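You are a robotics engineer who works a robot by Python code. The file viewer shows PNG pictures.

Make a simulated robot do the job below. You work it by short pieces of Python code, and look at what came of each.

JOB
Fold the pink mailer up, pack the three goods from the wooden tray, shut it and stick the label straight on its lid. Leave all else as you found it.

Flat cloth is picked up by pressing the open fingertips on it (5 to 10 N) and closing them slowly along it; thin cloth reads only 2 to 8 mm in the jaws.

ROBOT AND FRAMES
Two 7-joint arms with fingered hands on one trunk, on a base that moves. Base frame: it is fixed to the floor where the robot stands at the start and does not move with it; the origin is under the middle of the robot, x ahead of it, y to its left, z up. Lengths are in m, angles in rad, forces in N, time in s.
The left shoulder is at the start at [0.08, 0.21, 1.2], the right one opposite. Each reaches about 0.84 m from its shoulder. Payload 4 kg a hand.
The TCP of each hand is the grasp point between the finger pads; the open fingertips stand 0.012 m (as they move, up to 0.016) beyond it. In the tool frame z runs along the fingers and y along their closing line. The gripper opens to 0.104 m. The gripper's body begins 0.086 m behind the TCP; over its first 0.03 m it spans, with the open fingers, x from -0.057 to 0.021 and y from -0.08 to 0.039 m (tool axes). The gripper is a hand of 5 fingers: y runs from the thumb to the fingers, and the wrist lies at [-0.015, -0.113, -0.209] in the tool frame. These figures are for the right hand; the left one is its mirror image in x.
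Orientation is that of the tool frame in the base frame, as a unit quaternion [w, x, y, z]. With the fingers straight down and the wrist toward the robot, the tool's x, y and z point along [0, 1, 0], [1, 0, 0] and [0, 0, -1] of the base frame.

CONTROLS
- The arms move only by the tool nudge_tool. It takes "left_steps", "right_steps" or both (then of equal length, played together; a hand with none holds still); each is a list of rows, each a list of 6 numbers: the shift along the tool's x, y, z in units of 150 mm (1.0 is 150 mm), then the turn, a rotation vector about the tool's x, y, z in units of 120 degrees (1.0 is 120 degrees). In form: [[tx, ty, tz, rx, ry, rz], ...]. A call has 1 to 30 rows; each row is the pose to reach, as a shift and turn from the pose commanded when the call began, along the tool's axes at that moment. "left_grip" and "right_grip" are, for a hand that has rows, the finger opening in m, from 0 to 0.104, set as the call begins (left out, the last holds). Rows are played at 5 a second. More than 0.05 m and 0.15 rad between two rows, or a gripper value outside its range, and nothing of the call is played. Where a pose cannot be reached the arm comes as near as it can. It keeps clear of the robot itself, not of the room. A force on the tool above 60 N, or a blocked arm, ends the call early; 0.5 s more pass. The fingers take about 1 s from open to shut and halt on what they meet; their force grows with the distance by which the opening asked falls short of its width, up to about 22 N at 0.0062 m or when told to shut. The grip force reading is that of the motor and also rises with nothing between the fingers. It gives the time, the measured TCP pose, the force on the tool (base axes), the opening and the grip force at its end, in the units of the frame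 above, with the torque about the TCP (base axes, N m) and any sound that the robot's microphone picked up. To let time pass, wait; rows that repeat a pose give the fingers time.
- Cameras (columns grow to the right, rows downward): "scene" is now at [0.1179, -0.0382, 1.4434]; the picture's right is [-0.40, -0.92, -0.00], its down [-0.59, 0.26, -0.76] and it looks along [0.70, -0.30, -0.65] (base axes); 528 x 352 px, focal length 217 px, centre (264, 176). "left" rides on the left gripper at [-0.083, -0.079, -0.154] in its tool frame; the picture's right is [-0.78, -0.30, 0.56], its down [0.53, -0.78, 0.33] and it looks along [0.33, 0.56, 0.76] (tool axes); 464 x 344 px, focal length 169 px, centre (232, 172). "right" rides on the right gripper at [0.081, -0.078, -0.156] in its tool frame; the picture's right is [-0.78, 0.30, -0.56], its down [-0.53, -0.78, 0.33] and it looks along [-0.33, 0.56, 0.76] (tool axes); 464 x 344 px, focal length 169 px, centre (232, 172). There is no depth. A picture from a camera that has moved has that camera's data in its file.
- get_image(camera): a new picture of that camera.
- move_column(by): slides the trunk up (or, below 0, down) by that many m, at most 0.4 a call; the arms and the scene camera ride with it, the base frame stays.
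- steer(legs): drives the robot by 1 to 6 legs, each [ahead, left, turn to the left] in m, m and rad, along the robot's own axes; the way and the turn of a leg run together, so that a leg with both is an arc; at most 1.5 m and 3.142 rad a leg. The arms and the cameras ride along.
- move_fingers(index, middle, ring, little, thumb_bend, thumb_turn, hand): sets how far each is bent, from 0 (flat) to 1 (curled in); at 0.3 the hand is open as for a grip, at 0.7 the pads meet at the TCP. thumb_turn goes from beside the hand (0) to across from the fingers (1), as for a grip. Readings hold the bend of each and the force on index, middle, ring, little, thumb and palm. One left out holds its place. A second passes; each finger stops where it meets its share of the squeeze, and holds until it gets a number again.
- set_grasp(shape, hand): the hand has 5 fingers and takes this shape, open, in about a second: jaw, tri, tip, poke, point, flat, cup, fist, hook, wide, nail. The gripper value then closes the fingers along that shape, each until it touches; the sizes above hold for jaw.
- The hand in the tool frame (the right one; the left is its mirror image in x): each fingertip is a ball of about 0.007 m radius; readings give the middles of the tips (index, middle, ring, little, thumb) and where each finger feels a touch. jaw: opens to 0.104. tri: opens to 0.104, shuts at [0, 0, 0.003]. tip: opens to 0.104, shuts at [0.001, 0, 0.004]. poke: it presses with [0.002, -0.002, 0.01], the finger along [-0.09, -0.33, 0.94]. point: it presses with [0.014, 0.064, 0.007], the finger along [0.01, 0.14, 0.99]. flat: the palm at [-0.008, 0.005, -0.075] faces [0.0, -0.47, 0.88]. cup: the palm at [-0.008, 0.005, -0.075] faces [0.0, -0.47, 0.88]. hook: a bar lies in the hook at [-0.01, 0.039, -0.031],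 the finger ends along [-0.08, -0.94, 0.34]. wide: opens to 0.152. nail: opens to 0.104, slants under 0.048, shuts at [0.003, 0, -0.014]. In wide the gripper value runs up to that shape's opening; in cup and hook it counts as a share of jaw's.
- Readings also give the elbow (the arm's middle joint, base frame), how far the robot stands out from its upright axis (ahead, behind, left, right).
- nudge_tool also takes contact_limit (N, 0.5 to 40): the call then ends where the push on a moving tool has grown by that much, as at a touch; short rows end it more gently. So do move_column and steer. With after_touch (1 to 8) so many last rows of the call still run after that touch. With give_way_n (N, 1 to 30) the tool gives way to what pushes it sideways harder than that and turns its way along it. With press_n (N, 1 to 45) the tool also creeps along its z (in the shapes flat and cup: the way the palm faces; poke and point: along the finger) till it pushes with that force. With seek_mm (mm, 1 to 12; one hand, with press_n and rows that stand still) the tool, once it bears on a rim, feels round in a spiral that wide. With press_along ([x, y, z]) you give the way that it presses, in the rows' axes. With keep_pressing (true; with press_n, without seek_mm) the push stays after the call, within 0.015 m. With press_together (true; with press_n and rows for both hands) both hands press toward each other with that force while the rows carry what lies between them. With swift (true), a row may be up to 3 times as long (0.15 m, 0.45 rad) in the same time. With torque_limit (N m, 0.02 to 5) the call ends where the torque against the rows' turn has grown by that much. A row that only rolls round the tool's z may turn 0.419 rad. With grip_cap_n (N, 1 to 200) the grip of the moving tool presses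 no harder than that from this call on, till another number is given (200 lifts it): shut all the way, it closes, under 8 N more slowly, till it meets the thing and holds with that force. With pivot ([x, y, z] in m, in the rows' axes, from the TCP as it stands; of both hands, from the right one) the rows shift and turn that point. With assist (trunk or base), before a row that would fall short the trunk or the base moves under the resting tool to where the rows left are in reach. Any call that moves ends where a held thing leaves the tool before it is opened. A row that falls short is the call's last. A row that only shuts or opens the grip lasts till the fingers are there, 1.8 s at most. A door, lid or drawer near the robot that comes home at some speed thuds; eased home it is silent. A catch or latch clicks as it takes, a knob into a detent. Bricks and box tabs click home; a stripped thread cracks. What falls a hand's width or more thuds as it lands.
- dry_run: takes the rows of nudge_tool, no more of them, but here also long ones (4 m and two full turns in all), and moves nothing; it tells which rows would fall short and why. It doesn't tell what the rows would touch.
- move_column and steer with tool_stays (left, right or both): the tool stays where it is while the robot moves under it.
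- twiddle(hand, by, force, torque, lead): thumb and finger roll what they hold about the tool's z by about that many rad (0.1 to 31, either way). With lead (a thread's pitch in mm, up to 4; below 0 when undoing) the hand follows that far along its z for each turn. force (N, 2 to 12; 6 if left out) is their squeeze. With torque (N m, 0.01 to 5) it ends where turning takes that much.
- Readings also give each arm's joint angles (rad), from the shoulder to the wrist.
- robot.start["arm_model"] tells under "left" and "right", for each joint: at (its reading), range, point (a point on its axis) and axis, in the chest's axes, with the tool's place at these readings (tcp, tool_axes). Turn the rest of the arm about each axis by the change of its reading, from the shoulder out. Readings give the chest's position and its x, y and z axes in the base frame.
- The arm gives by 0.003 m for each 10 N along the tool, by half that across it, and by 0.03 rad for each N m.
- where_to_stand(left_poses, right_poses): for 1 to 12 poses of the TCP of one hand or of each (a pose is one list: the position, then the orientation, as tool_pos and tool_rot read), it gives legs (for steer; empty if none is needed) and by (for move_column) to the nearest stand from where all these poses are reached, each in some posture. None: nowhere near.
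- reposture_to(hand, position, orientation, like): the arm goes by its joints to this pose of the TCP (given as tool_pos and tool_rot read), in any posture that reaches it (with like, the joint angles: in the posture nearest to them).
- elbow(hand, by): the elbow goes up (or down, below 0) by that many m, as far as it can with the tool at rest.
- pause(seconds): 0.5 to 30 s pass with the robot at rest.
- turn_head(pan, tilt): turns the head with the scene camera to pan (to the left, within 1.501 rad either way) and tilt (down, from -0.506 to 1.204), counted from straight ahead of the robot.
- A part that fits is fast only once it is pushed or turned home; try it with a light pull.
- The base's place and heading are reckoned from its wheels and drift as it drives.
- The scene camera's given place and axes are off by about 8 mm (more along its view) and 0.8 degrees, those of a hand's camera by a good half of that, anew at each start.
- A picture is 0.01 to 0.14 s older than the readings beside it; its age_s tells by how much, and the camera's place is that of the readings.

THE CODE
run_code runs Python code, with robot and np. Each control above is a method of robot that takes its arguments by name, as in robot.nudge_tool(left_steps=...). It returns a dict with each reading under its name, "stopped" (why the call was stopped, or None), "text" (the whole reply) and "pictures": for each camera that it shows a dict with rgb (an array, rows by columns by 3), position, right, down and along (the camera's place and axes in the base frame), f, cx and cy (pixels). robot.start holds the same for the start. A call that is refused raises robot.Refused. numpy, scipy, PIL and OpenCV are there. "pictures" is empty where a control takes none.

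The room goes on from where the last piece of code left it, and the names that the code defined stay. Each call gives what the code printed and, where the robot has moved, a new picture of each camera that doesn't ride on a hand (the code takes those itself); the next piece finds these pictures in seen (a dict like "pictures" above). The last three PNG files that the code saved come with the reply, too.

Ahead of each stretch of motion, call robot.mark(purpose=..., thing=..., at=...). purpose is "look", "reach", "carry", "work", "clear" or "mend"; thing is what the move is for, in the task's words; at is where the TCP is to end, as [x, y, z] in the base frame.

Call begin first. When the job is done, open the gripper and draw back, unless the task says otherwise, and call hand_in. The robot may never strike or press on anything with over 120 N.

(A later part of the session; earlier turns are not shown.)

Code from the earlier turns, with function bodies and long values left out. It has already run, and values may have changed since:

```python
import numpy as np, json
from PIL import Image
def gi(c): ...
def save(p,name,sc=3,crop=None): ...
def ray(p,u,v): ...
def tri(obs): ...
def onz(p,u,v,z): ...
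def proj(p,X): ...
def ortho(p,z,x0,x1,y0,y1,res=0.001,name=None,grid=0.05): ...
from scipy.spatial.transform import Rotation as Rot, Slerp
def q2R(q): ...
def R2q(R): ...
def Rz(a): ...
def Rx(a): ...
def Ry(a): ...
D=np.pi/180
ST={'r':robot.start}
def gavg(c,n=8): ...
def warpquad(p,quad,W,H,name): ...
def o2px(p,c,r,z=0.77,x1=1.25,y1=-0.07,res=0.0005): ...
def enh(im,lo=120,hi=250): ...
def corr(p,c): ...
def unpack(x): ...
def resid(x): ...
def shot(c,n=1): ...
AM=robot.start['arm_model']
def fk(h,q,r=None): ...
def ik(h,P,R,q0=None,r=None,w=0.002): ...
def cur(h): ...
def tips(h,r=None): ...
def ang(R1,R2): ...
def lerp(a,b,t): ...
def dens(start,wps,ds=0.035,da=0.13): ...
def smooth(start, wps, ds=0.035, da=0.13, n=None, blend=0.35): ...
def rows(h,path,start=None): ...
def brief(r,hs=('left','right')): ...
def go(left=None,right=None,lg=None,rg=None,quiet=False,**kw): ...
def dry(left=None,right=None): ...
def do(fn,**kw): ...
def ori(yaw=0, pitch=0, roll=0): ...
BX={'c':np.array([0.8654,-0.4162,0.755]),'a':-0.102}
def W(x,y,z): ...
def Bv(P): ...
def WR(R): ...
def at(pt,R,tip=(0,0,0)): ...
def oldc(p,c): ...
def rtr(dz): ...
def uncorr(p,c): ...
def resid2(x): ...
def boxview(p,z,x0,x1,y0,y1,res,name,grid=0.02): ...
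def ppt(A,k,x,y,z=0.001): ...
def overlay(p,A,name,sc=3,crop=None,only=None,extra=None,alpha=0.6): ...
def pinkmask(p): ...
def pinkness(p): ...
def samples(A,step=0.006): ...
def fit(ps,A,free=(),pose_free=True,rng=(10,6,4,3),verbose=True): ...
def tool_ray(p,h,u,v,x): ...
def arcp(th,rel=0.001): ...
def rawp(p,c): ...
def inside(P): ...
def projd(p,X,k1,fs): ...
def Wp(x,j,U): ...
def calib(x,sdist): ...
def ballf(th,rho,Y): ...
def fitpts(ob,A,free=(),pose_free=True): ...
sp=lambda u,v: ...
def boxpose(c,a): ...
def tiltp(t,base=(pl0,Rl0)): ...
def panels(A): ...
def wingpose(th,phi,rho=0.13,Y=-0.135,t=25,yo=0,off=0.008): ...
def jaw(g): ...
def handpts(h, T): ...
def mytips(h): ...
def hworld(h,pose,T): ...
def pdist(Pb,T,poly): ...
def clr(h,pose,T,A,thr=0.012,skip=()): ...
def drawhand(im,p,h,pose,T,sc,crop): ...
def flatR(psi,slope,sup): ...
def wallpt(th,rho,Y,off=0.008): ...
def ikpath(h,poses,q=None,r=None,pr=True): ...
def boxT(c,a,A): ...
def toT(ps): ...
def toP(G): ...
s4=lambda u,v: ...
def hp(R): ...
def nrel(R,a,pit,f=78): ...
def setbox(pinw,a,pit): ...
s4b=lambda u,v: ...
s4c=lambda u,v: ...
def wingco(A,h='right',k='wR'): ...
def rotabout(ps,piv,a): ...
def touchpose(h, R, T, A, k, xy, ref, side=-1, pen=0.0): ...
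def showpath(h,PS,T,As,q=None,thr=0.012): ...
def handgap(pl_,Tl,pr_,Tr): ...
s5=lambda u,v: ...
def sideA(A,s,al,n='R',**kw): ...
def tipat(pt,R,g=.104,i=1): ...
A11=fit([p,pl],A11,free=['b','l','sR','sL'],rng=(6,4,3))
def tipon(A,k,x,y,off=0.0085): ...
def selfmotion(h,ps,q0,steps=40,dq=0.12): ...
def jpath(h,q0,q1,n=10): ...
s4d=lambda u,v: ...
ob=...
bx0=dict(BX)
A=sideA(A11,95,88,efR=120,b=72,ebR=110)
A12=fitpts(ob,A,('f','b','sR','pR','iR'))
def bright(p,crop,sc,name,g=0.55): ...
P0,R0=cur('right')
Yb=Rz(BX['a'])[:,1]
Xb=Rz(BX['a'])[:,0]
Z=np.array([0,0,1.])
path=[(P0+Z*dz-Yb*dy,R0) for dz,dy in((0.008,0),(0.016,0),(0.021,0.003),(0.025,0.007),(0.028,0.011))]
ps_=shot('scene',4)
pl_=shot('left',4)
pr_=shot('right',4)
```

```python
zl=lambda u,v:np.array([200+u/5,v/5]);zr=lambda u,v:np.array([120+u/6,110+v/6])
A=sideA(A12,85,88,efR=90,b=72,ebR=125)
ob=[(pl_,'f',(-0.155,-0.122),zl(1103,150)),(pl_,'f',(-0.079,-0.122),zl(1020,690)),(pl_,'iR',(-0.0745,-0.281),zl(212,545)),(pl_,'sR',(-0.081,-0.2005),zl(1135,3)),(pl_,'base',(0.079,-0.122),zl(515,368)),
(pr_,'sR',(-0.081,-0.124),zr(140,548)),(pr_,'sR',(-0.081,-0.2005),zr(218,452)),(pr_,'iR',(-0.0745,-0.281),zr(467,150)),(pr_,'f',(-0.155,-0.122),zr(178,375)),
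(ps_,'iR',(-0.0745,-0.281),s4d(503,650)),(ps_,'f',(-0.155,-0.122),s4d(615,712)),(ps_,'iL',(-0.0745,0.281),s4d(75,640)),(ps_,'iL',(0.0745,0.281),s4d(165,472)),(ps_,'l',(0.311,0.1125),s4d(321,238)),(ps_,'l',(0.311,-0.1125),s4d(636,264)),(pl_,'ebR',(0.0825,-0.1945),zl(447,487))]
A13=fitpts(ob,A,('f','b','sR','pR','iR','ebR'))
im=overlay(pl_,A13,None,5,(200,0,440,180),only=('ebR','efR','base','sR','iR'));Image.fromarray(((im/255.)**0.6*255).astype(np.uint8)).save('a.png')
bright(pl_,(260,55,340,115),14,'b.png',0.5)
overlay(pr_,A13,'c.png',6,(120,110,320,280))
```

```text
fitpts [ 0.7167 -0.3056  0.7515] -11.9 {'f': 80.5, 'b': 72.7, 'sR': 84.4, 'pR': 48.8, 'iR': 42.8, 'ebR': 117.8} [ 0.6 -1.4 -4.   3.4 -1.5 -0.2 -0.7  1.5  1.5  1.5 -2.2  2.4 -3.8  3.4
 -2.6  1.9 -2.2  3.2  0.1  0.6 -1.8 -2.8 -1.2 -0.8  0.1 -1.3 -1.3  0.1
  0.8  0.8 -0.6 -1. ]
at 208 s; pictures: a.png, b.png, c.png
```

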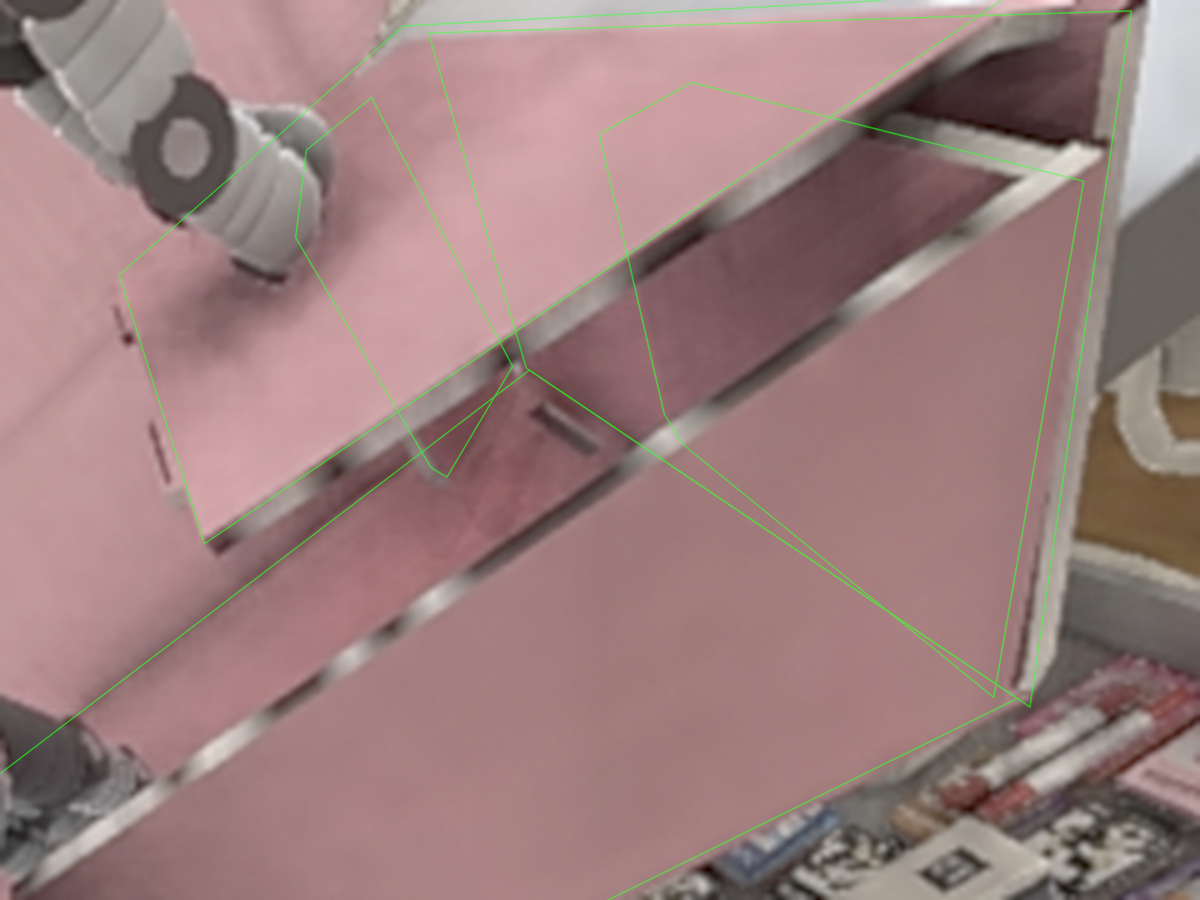

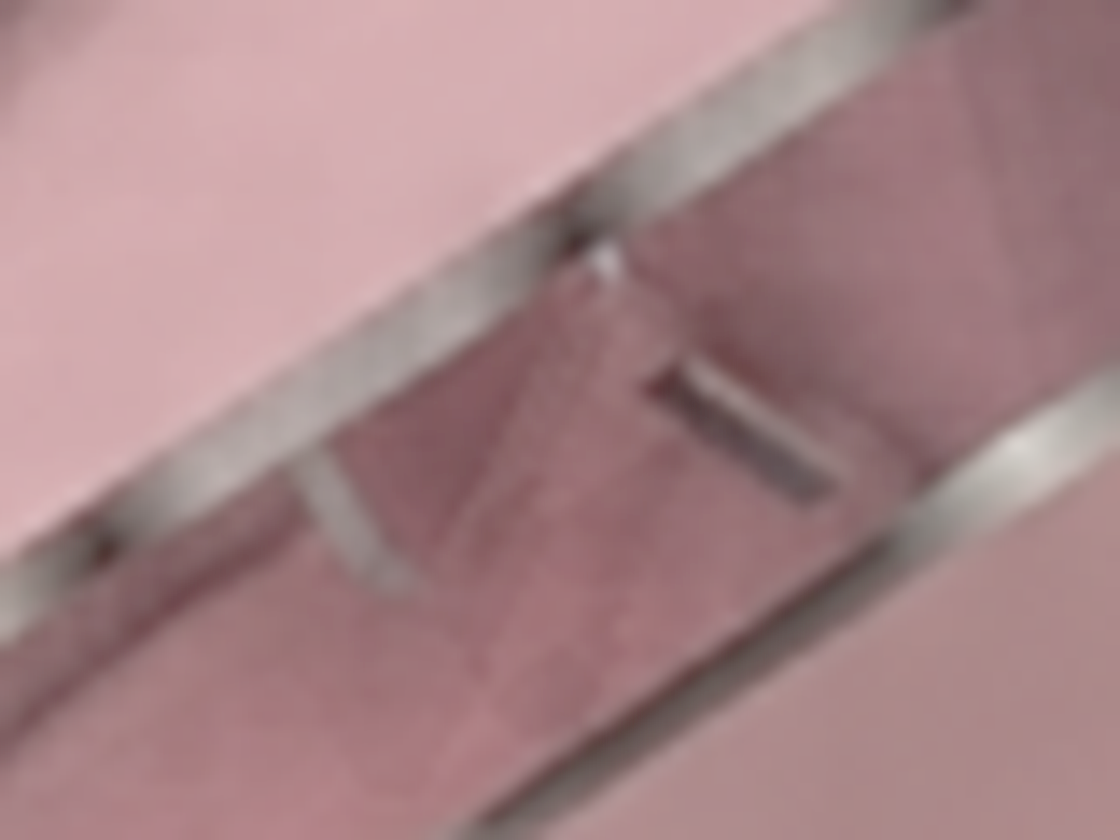

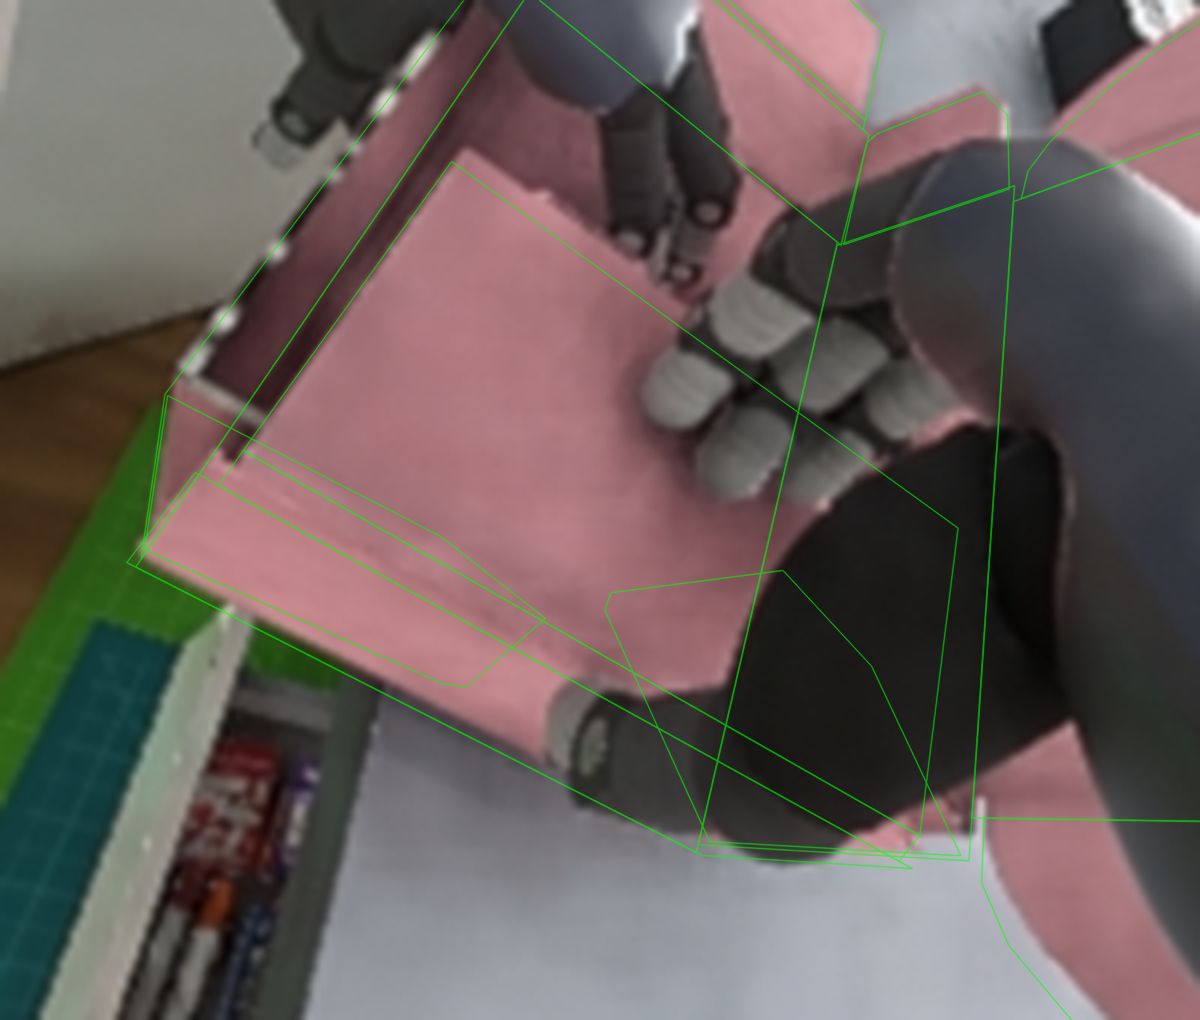

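```python
P0,R0=cur('right');i0=Bv(tips('right'))[0]
wp=[(-0.0795,0.086),(-0.0785,0.080),(-0.0785,0.074),(-0.080,0.068),(-0.0825,0.062),(-0.086,0.056)]
path=[(P0+Yb*(y-i0[1])+Z*(z-i0[2]),R0) for y,z in wp]
robot.mark(purpose='work',thing='right inner wall of the pink mailer',at=[float(v) for v in path[-1][0]])
r=go(right=path,contact_limit=13)
print(np.round(Bv(tips('right')),4))
ps_=shot('scene',4);pl_=shot('left',4);pr_=shot('right',4)
bright(pl_,(200,0,440,180),5,'a.png');bright(pr_,(120,110,320,280),6,'b.png');save(ps_,'c.png',4,(110,90,410,330))
```

```text
t 209.5 stopped: stopped in row 4 (right hand): the force on the tool changed by as much as was asked; the commanded pose now lies on the row's line, as far along as the tool got
  left pos [0.6674, -0.2804, 0.7507] F [1.0, -0.2, 6.4] T [0.01, -0.39, -0.01] gap 0.0947 ff [0.0, 6.8, 0.1, 0.0, 0.2, 0.1] q [-1.426, -0.66, 0.579, 2.066, 2.66, 0.951, -2.0]
  right pos [0.6878, -0.4097, 0.8382] F [0.2, 1.1, 3.8] T [0.12, -0.04, 0.01] gap 0.0497 ff [0.0, 4.4, 0.0, 0.1, 0.0, 0.1] q [0.456, 0.546, -0.927, 1.724, 1.005, -1.485, -0.735]
  > left_touch: [-, [0.0097, 0.0519, 0.013], -, -, -]
  > right_touch: [-, [-0.0076, 0.0326, 0.0121], -, -, -]
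  > right joints allow a turn about the tool's z of: [1.92, -2.793]
  > stopped in row 4 (right hand): the force on the tool changed by as much as was asked; the commanded pose now lies on the row's line, as far along as the tool got
[[-0.013  -0.0771  0.0857]
 [ 0.0039 -0.0748  0.0857]
 [ 0.0207 -0.0757  0.0889]
 [ 0.0353 -0.0744  0.1021]
 [-0.0067 -0.1409  0.081 ]]
at 210 s; pictures: scene, a.png, b.png, c.png
```

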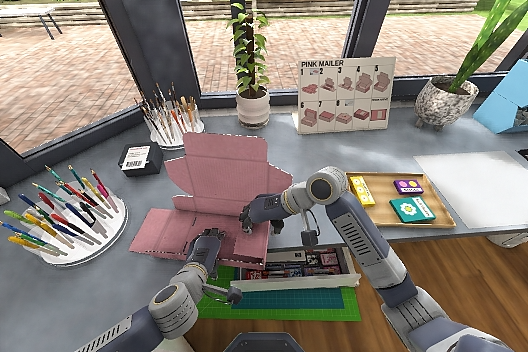

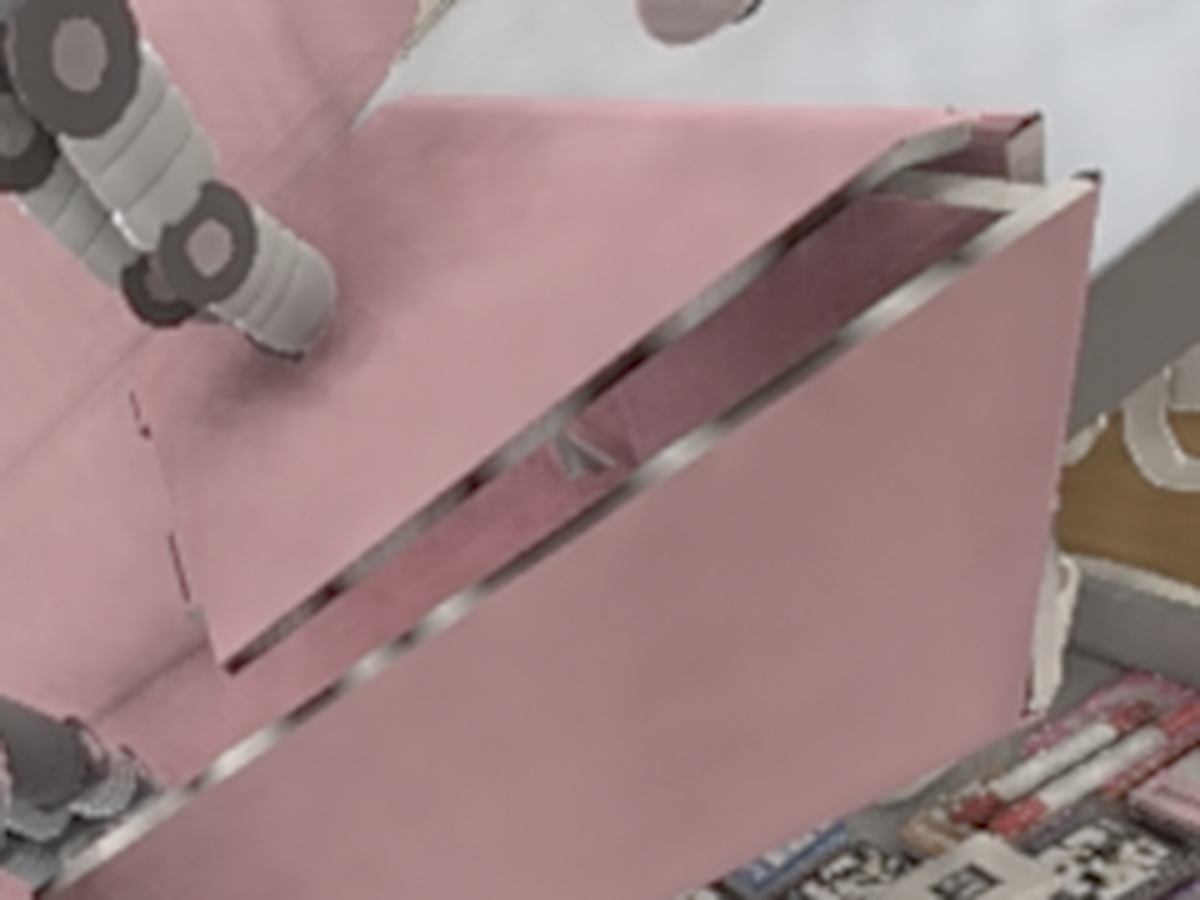

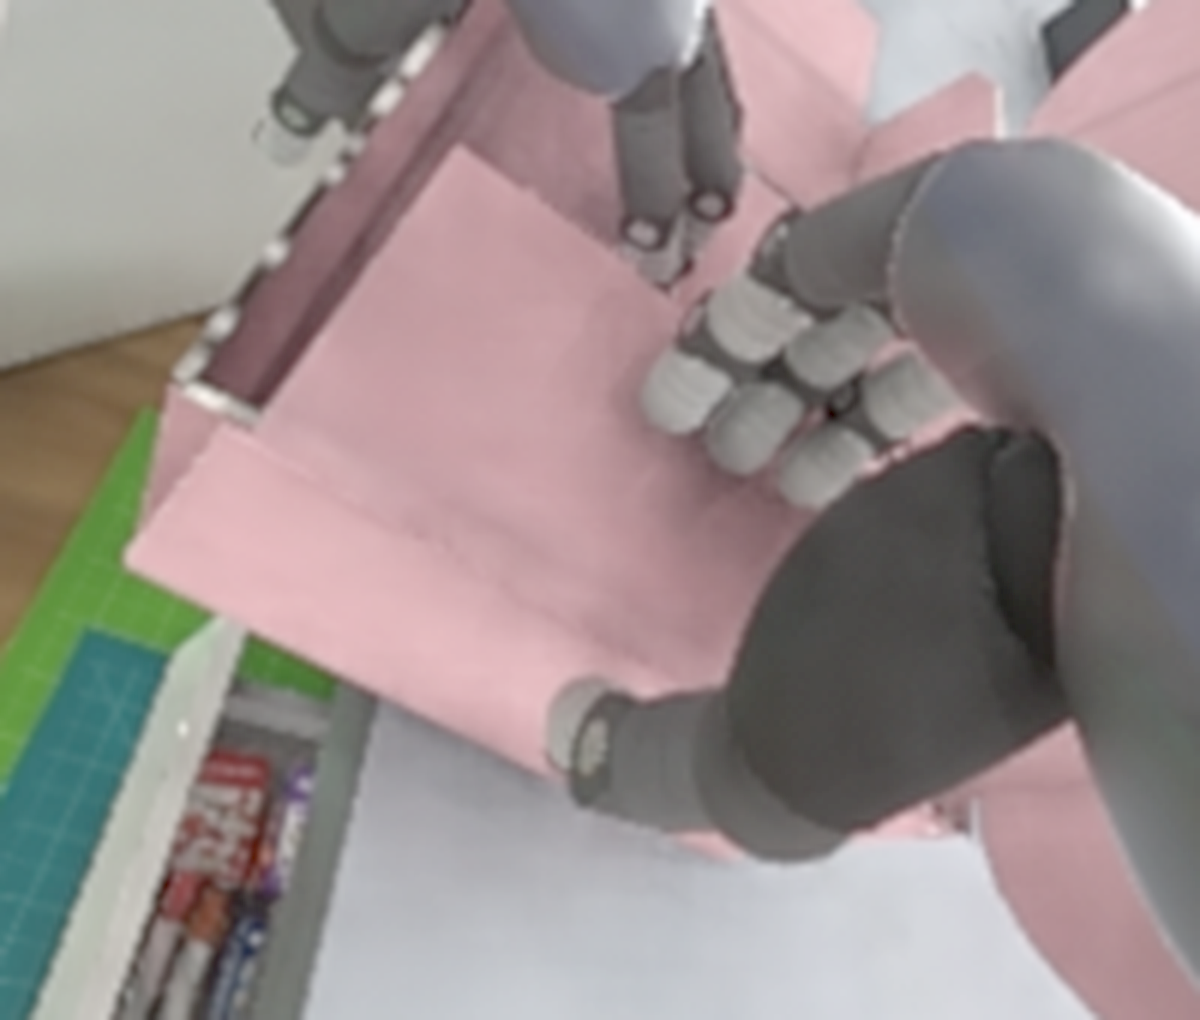

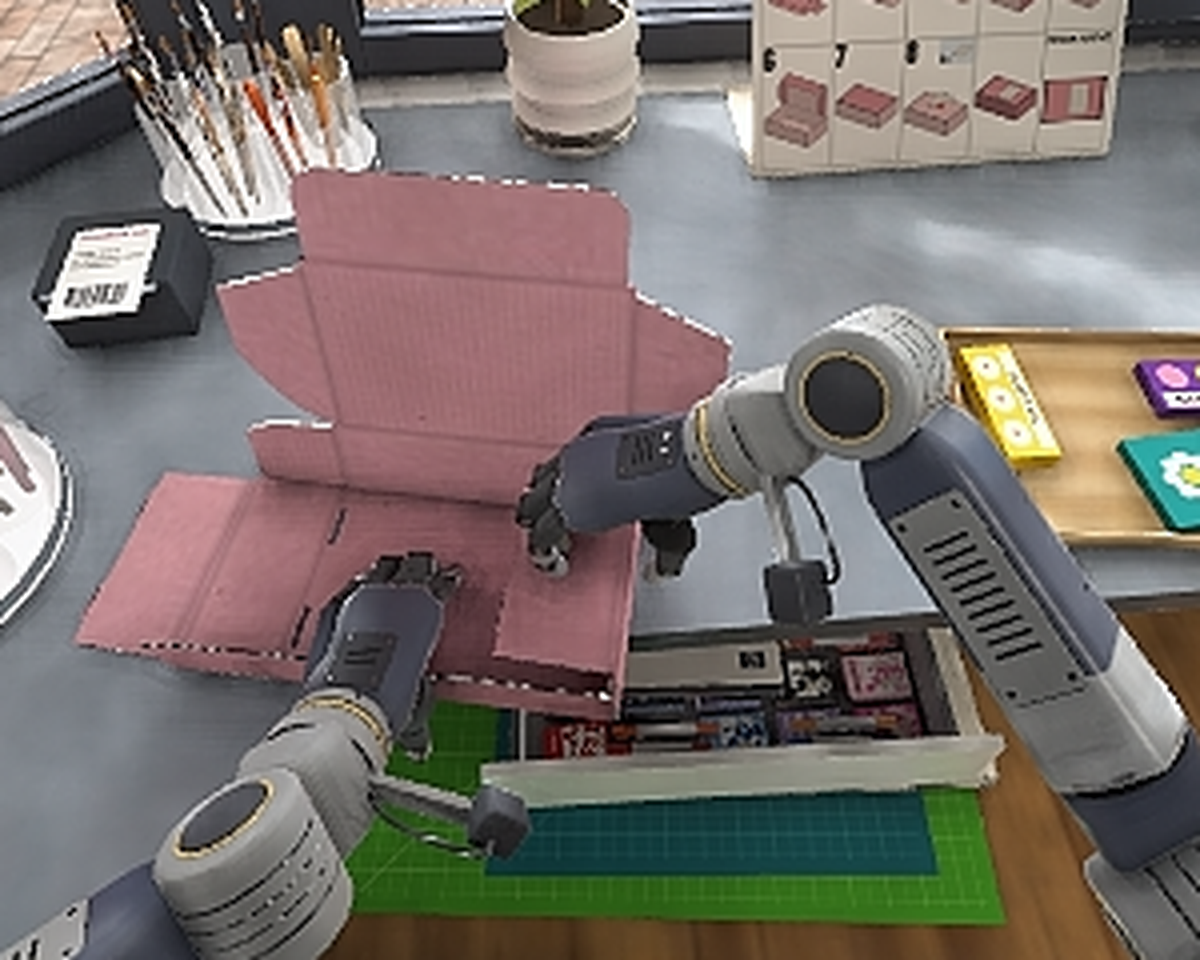

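```python
A=sideA(A13,90,90,efR=98,b=80,ebR=102)
ob=[(pl_,'f',(-0.155,-0.122),zl(1097,180)),(pl_,'f',(-0.079,-0.122),zl(1028,715)),(pl_,'iR',(-0.0745,-0.281),zl(230,668)),(pl_,'sR',(-0.081,-0.2005),zl(1035,117)),
(pr_,'sR',(-0.081,-0.124),zr(127,560)),(pr_,'sR',(-0.081,-0.2005),zr(218,425)),(pr_,'iR',(-0.0745,-0.281),zr(460,145)),(pr_,'f',(-0.155,-0.122),zr(172,382)),
(ps_,'iR',(-0.0745,-0.281),s4d(495,657)),(ps_,'f',(-0.155,-0.122),s4d(612,710)),(ps_,'iL',(-0.0745,0.281),s4d(75,642)),(ps_,'iL',(0.0745,0.281),s4d(165,474)),(ps_,'l',(0.311,0.1125),s4d(303,262)),(ps_,'l',(0.311,-0.1125),s4d(630,287)),(pl_,'ebR',(0.0825,-0.1945),zl(577,480))]
A14=fitpts(ob,A,('f','b','sR','pR','iR','ebR'))
print(np.round(Bv(tips('right')),4));print(np.round(Bv(tips('left')),4));print(clr('left',cur('left'),mytips('left'),A14))
```

```text
fitpts [ 0.7164 -0.3042  0.7515] -11.87 {'f': 81.6, 'b': 79.5, 'sR': 89.6, 'pR': 48.6, 'iR': 45.5, 'ebR': 100.9} [ 0.5 -0.7 -2.6  2.7 -1.4 -0.4  0.1  1.3 -2.1  1.6 -1.2  2.2 -2.3  2.1
 -1.5  2.6 -0.8  0.3 -1.4 -2.6 -1.7 -1.  -0.3 -1.6 -1.6 -0.6  0.8  0.8
 -0.5 -0.8]
[[-0.0124 -0.0785  0.0857]
 [ 0.0044 -0.0761  0.0857]
 [ 0.0212 -0.0771  0.0889]
 [ 0.0359 -0.0757  0.1021]
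 [-0.0062 -0.1422  0.081 ]]
[[ 0.0039  0.0098  0.0134]
 [-0.0044  0.0267  0.0087]
 [ 0.002   0.0423  0.0155]
 [-0.0059  0.0578  0.0326]
 [-0.1091  0.0103 -0.02  ]]
{'base': ('m8', 0), 'f': ('palm', -3), 'desk': ('t8', -27)}
at 210 s; pictures: none, as the robot has not moved
```

```python
PL,RL=cur('left');TL=mytips('left');mt=tips('left')[1]
for dp in (0,-5,-10,-15):
    R2=RL@Rx(-dp*D);P2=mt+R2@RL.T@(PL-mt)
    q,e,J=ik('left',P2,R2)
    print(dp,np.round(q,2),round(e,4),[clr('left',(P2,R2),TL,dict(A14,f=f_),0.02).get('f') for f_ in(82,86,90,93)],np.round(Bv(P2+R2@np.array(ST['r']['left_fingertips'][4])),3))
print(AM['left']['range']);print(AM['right']['range'])
```

```text
0 [-1.43 -0.65  0.59  2.06  2.67  0.95 -2.01] 0.0 [('palm', -3), ('palm', -5), ('palm', -9), ('palm', -10)] [-0.109  0.01  -0.02 ]
-5 [-1.46 -0.61  0.69  2.08  2.84  1.03 -2.16] 0.0004 [('palm', 3), ('palm', 3), ('palm', 0), ('l0', -3)] [-0.111  0.01  -0.011]
-10 [-0.32 -0.32 -0.05  2.09  2.84  1.05 -2.8 ] 0.0107 [('palm', 11), ('palm', 10), ('l0', 8), ('l0', 4)] [-0.113  0.01  -0.001]
-15 [ 0.28 -0.26 -0.55  2.08  2.84  1.19 -2.98] 0.0135 [('t2', 12), ('t2', 16), ('l0', 16), ('l0', 12)] [-0.113  0.01   0.008]
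[[-1.8675, 1.8675], [-1.15192, 2.16421], [-2.56563, 2.56563], [0.03491, 2.56563], [-2.86234, 2.86234], [-2.00713, 2.00713], [-3.00197, 3.00197]]
[[-1.8675, 1.8675], [-1.15192, 2.16421], [-2.56563, 2.56563], [0.03491, 2.56563], [-2.86234, 2.86234], [-2.00713, 2.00713], [-3.00197, 3.00197]]
at 210 s; pictures: none, as the robot has not moved
```

```python
R2=RL@Rx(4.5*D);P2=mt+R2@RL.T@(PL-mt)-Z*0.006
P0,R0=cur('right');i0=Bv(tips('right'))[0]
wp=[(-0.082,0.0865),(-0.0855,0.0855),(-0.0865,0.082),(-0.087,0.078),(-0.087,0.0745),(-0.0875,0.071),(-0.0875,0.071)]
path=[(P0+Yb*(y-i0[1])+Z*(z-i0[2]),R0) for y,z in wp]
Lp=[lerp((PL,RL),(P2,R2),t) for t in(0.5,1)]
robot.mark(purpose='work',thing='right inner wall of the pink mailer',at=[float(v) for v in path[-1][0]])
r=go(left=Lp,right=path)
print(np.round(Bv(tips('right')),4))
ps_=shot('scene',4);pl_=shot('left',4);pr_=shot('right',4)
bright(pl_,(200,0,440,180),5,'a.png');bright(pr_,(120,110,320,280),6,'b.png');save(ps_,'c.png',4,(110,90,410,330))
```

```text
t 211.6 stopped: None
  left pos [0.6655, -0.2805, 0.7486] F [-3.1, 0.4, 10.1] T [-0.04, -0.72, 0.01] gap 0.1019 ff [0.0, 10.2, 0.0, 0.0, 0.2, 0.1] q [-1.468, -0.642, 0.653, 2.075, 2.791, 1.005, -2.093]
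  right pos [0.6832, -0.418, 0.8207] F [2.9, 1.4, 3.3] T [0.1, -0.09, -0.09] gap 0.0505 ff [0.0, 3.8, 0.0, 0.0, 0.0, 0.0] q [0.499, 0.494, -0.939, 1.717, 0.983, -1.48, -0.796]
  > left_touch: [-, [0.0102, 0.0647, 0.0105], -, -, -]
  > right_touch: [-, [-0.0093, 0.0305, 0.0119], -, -, -]
  > left joints allow a turn about the tool's z of: [0.0, -2.094]
  > right joints allow a turn about the tool's z of: [2.094, -2.793]
[[-0.0155 -0.0867  0.0675]
 [ 0.0018 -0.0855  0.0687]
 [ 0.0185 -0.0862  0.0714]
 [ 0.0331 -0.0848  0.0846]
 [-0.009  -0.1513  0.0636]]
at 212 s; pictures: scene, a.png, b.png, c.png
```

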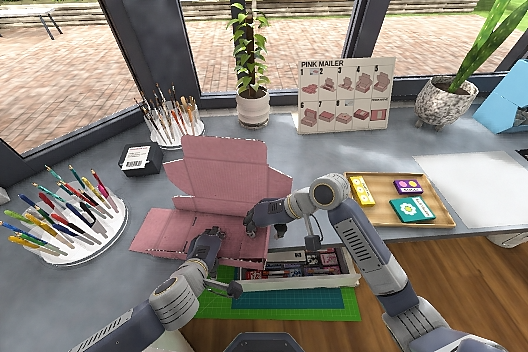

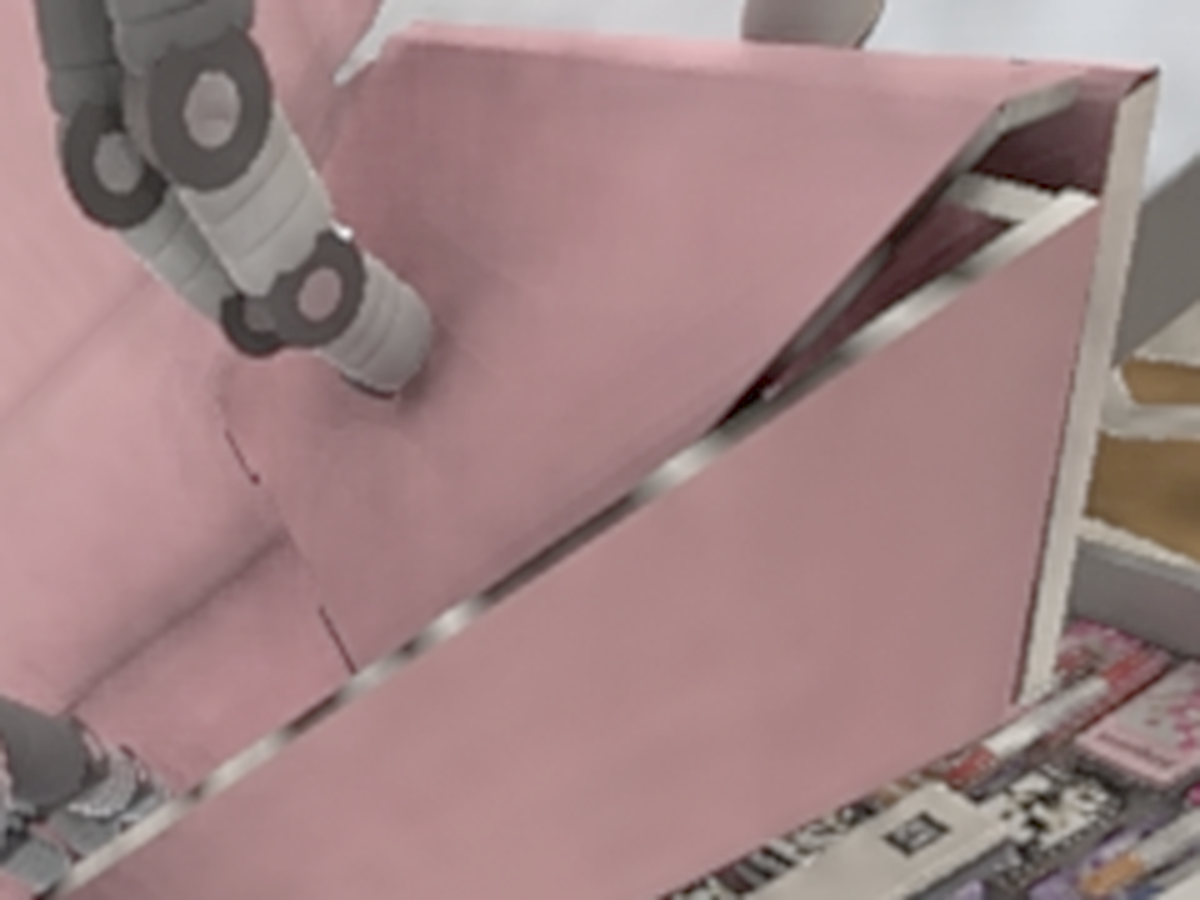

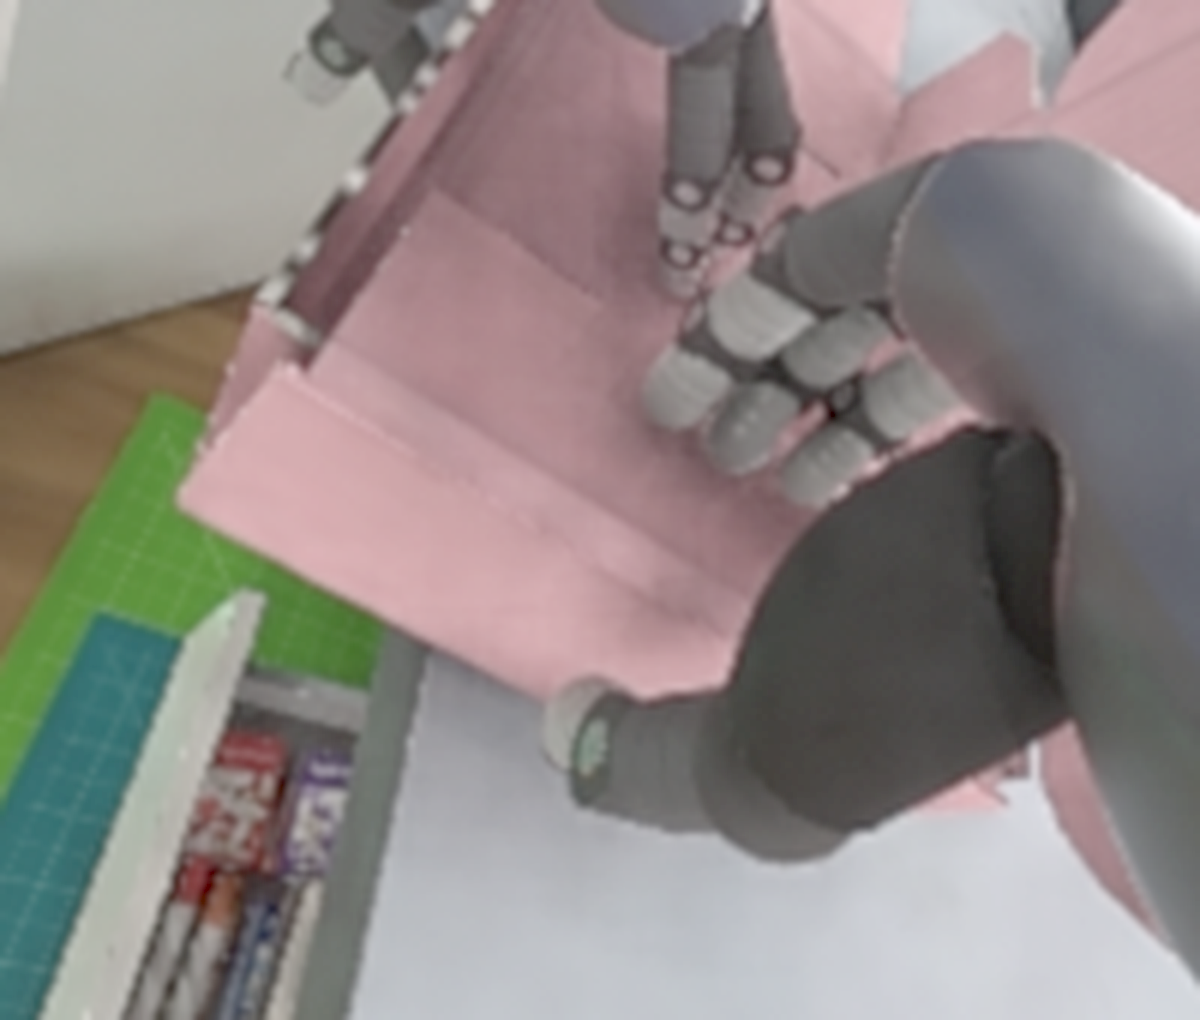

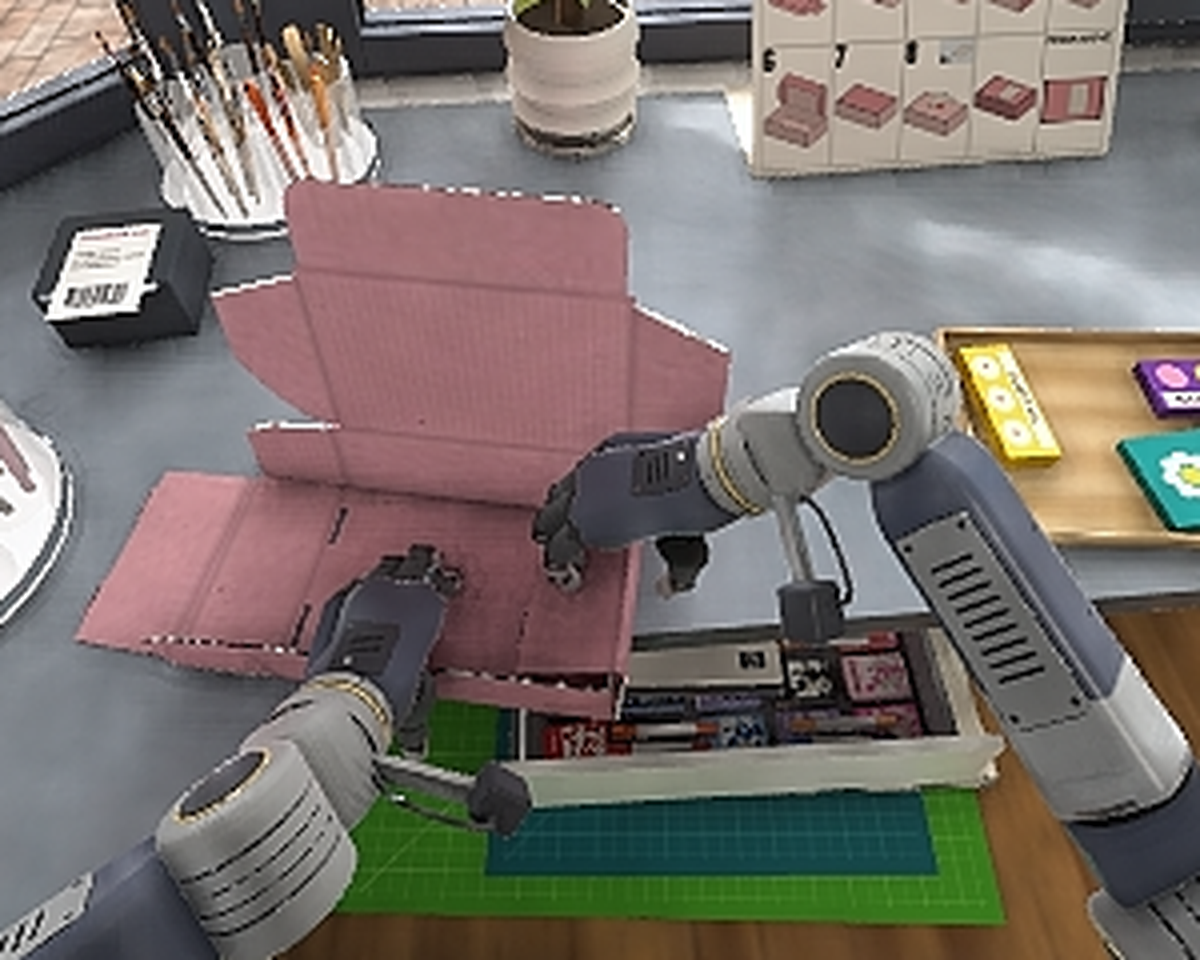

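```python
P0,R0=cur('right');i0=Bv(tips('right'))[1]
path=[(P0+Xb*0.003+Yb*(y-i0[1])+Z*(z-i0[2]),R0) for y,z in[(-0.085,0.061),(-0.086,0.054)]]
r=go(right=path)
print(np.round(Bv(tips('right')),4))
if not r['stopped'] and r['right_ft_force'][2]<15:
    P0,R0=cur('right');b0=Bv(P0)
    path=[(P0+Yb*(y-b0[1])+Z*dz,R0) for y,dz in[(-0.1195,-0.007),(-0.121,-0.011),(-0.1215,-0.013),(-0.1215,-0.013),(-0.1215,-0.013)]]
    r=go(right=path,rg=0.0)
    print(np.round(Bv(tips('right')),4))
ps_=shot('scene',4);pl_=shot('left',4);pr_=shot('right',4)
bright(pl_,(200,0,440,180),5,'a.png');bright(pr_,(120,110,320,280),6,'b.png');save(ps_,'c.png',4,(110,90,410,330))
```

```text
t 212.5 stopped: None
  left pos [0.666, -0.2804, 0.7489] F [-3.0, -0.6, 10.9] T [-0.02, -0.71, -0.02] gap 0.1019 ff [0.1, 10.9, 0.1, 0.0, 0.0, 0.1] q [-1.468, -0.641, 0.654, 2.073, 2.791, 1.004, -2.094]
  right pos [0.6855, -0.4201, 0.8088] F [-0.3, 0.7, 2.8] T [0.07, -0.03, 0.05] gap 0.0504 ff [0.1, 2.4, 0.0, 0.1, 0.0, 0.0] q [0.506, 0.476, -0.944, 1.689, 0.976, -1.463, -0.833]
  > left_touch: [-, [0.0092, 0.0642, 0.0107], -, -, -]
  > right_touch: [-, [-0.0105, 0.0306, 0.0112], -, -, -]
  > right joints allow a turn about the tool's z of: [2.094, -2.793]
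[[-0.0129 -0.0883  0.0555]
 [ 0.0036 -0.0873  0.0566]
 [ 0.0211 -0.0877  0.0594]
 [ 0.0358 -0.0863  0.0725]
 [-0.0063 -0.1529  0.0518]]
t 214.0 stopped: None
  left pos [0.6674, -0.2799, 0.7494] F [-0.6, -0.9, 11.1] T [0.01, -0.74, -0.06] gap 0.1019 ff [0.0, 11.2, 0.1, 0.0, 0.2, 0.1] q [-1.47, -0.641, 0.656, 2.073, 2.791, 1.002, -2.096]
  right pos [0.685, -0.4213, 0.794] F [0.2, 1.9, 3.4] T [0.01, -0.1, 0.06] gap 0.038 ff [0.2, 1.2, 1.2, 0.5, 0.0, 0.1] q [0.522, 0.445, -0.953, 1.67, 0.958, -1.443, -0.874]
  > left_mean force: [-0.31, -0.83, 10.73]
  > left_touch: [-, [0.01, 0.0628, 0.0111], -, -, -]
  > right_mean force: [0.41, 2.1, 3.37]
  > right_touch: [-, [-0.011, 0.0259, 0.0069], [-0.0267, 0.0236, 0.0041], [-0.0421, 0.0172, -0.0099], -]
  > right joints allow a turn about the tool's z of: [2.269, -2.793]
[[-0.0132 -0.0896  0.0407]
 [ 0.0033 -0.0886  0.0418]
 [ 0.021  -0.0916  0.045 ]
 [ 0.0349 -0.0997  0.0568]
 [-0.0081 -0.1397  0.038 ]]
at 215 s; pictures: scene, a.png, b.png, c.png
```

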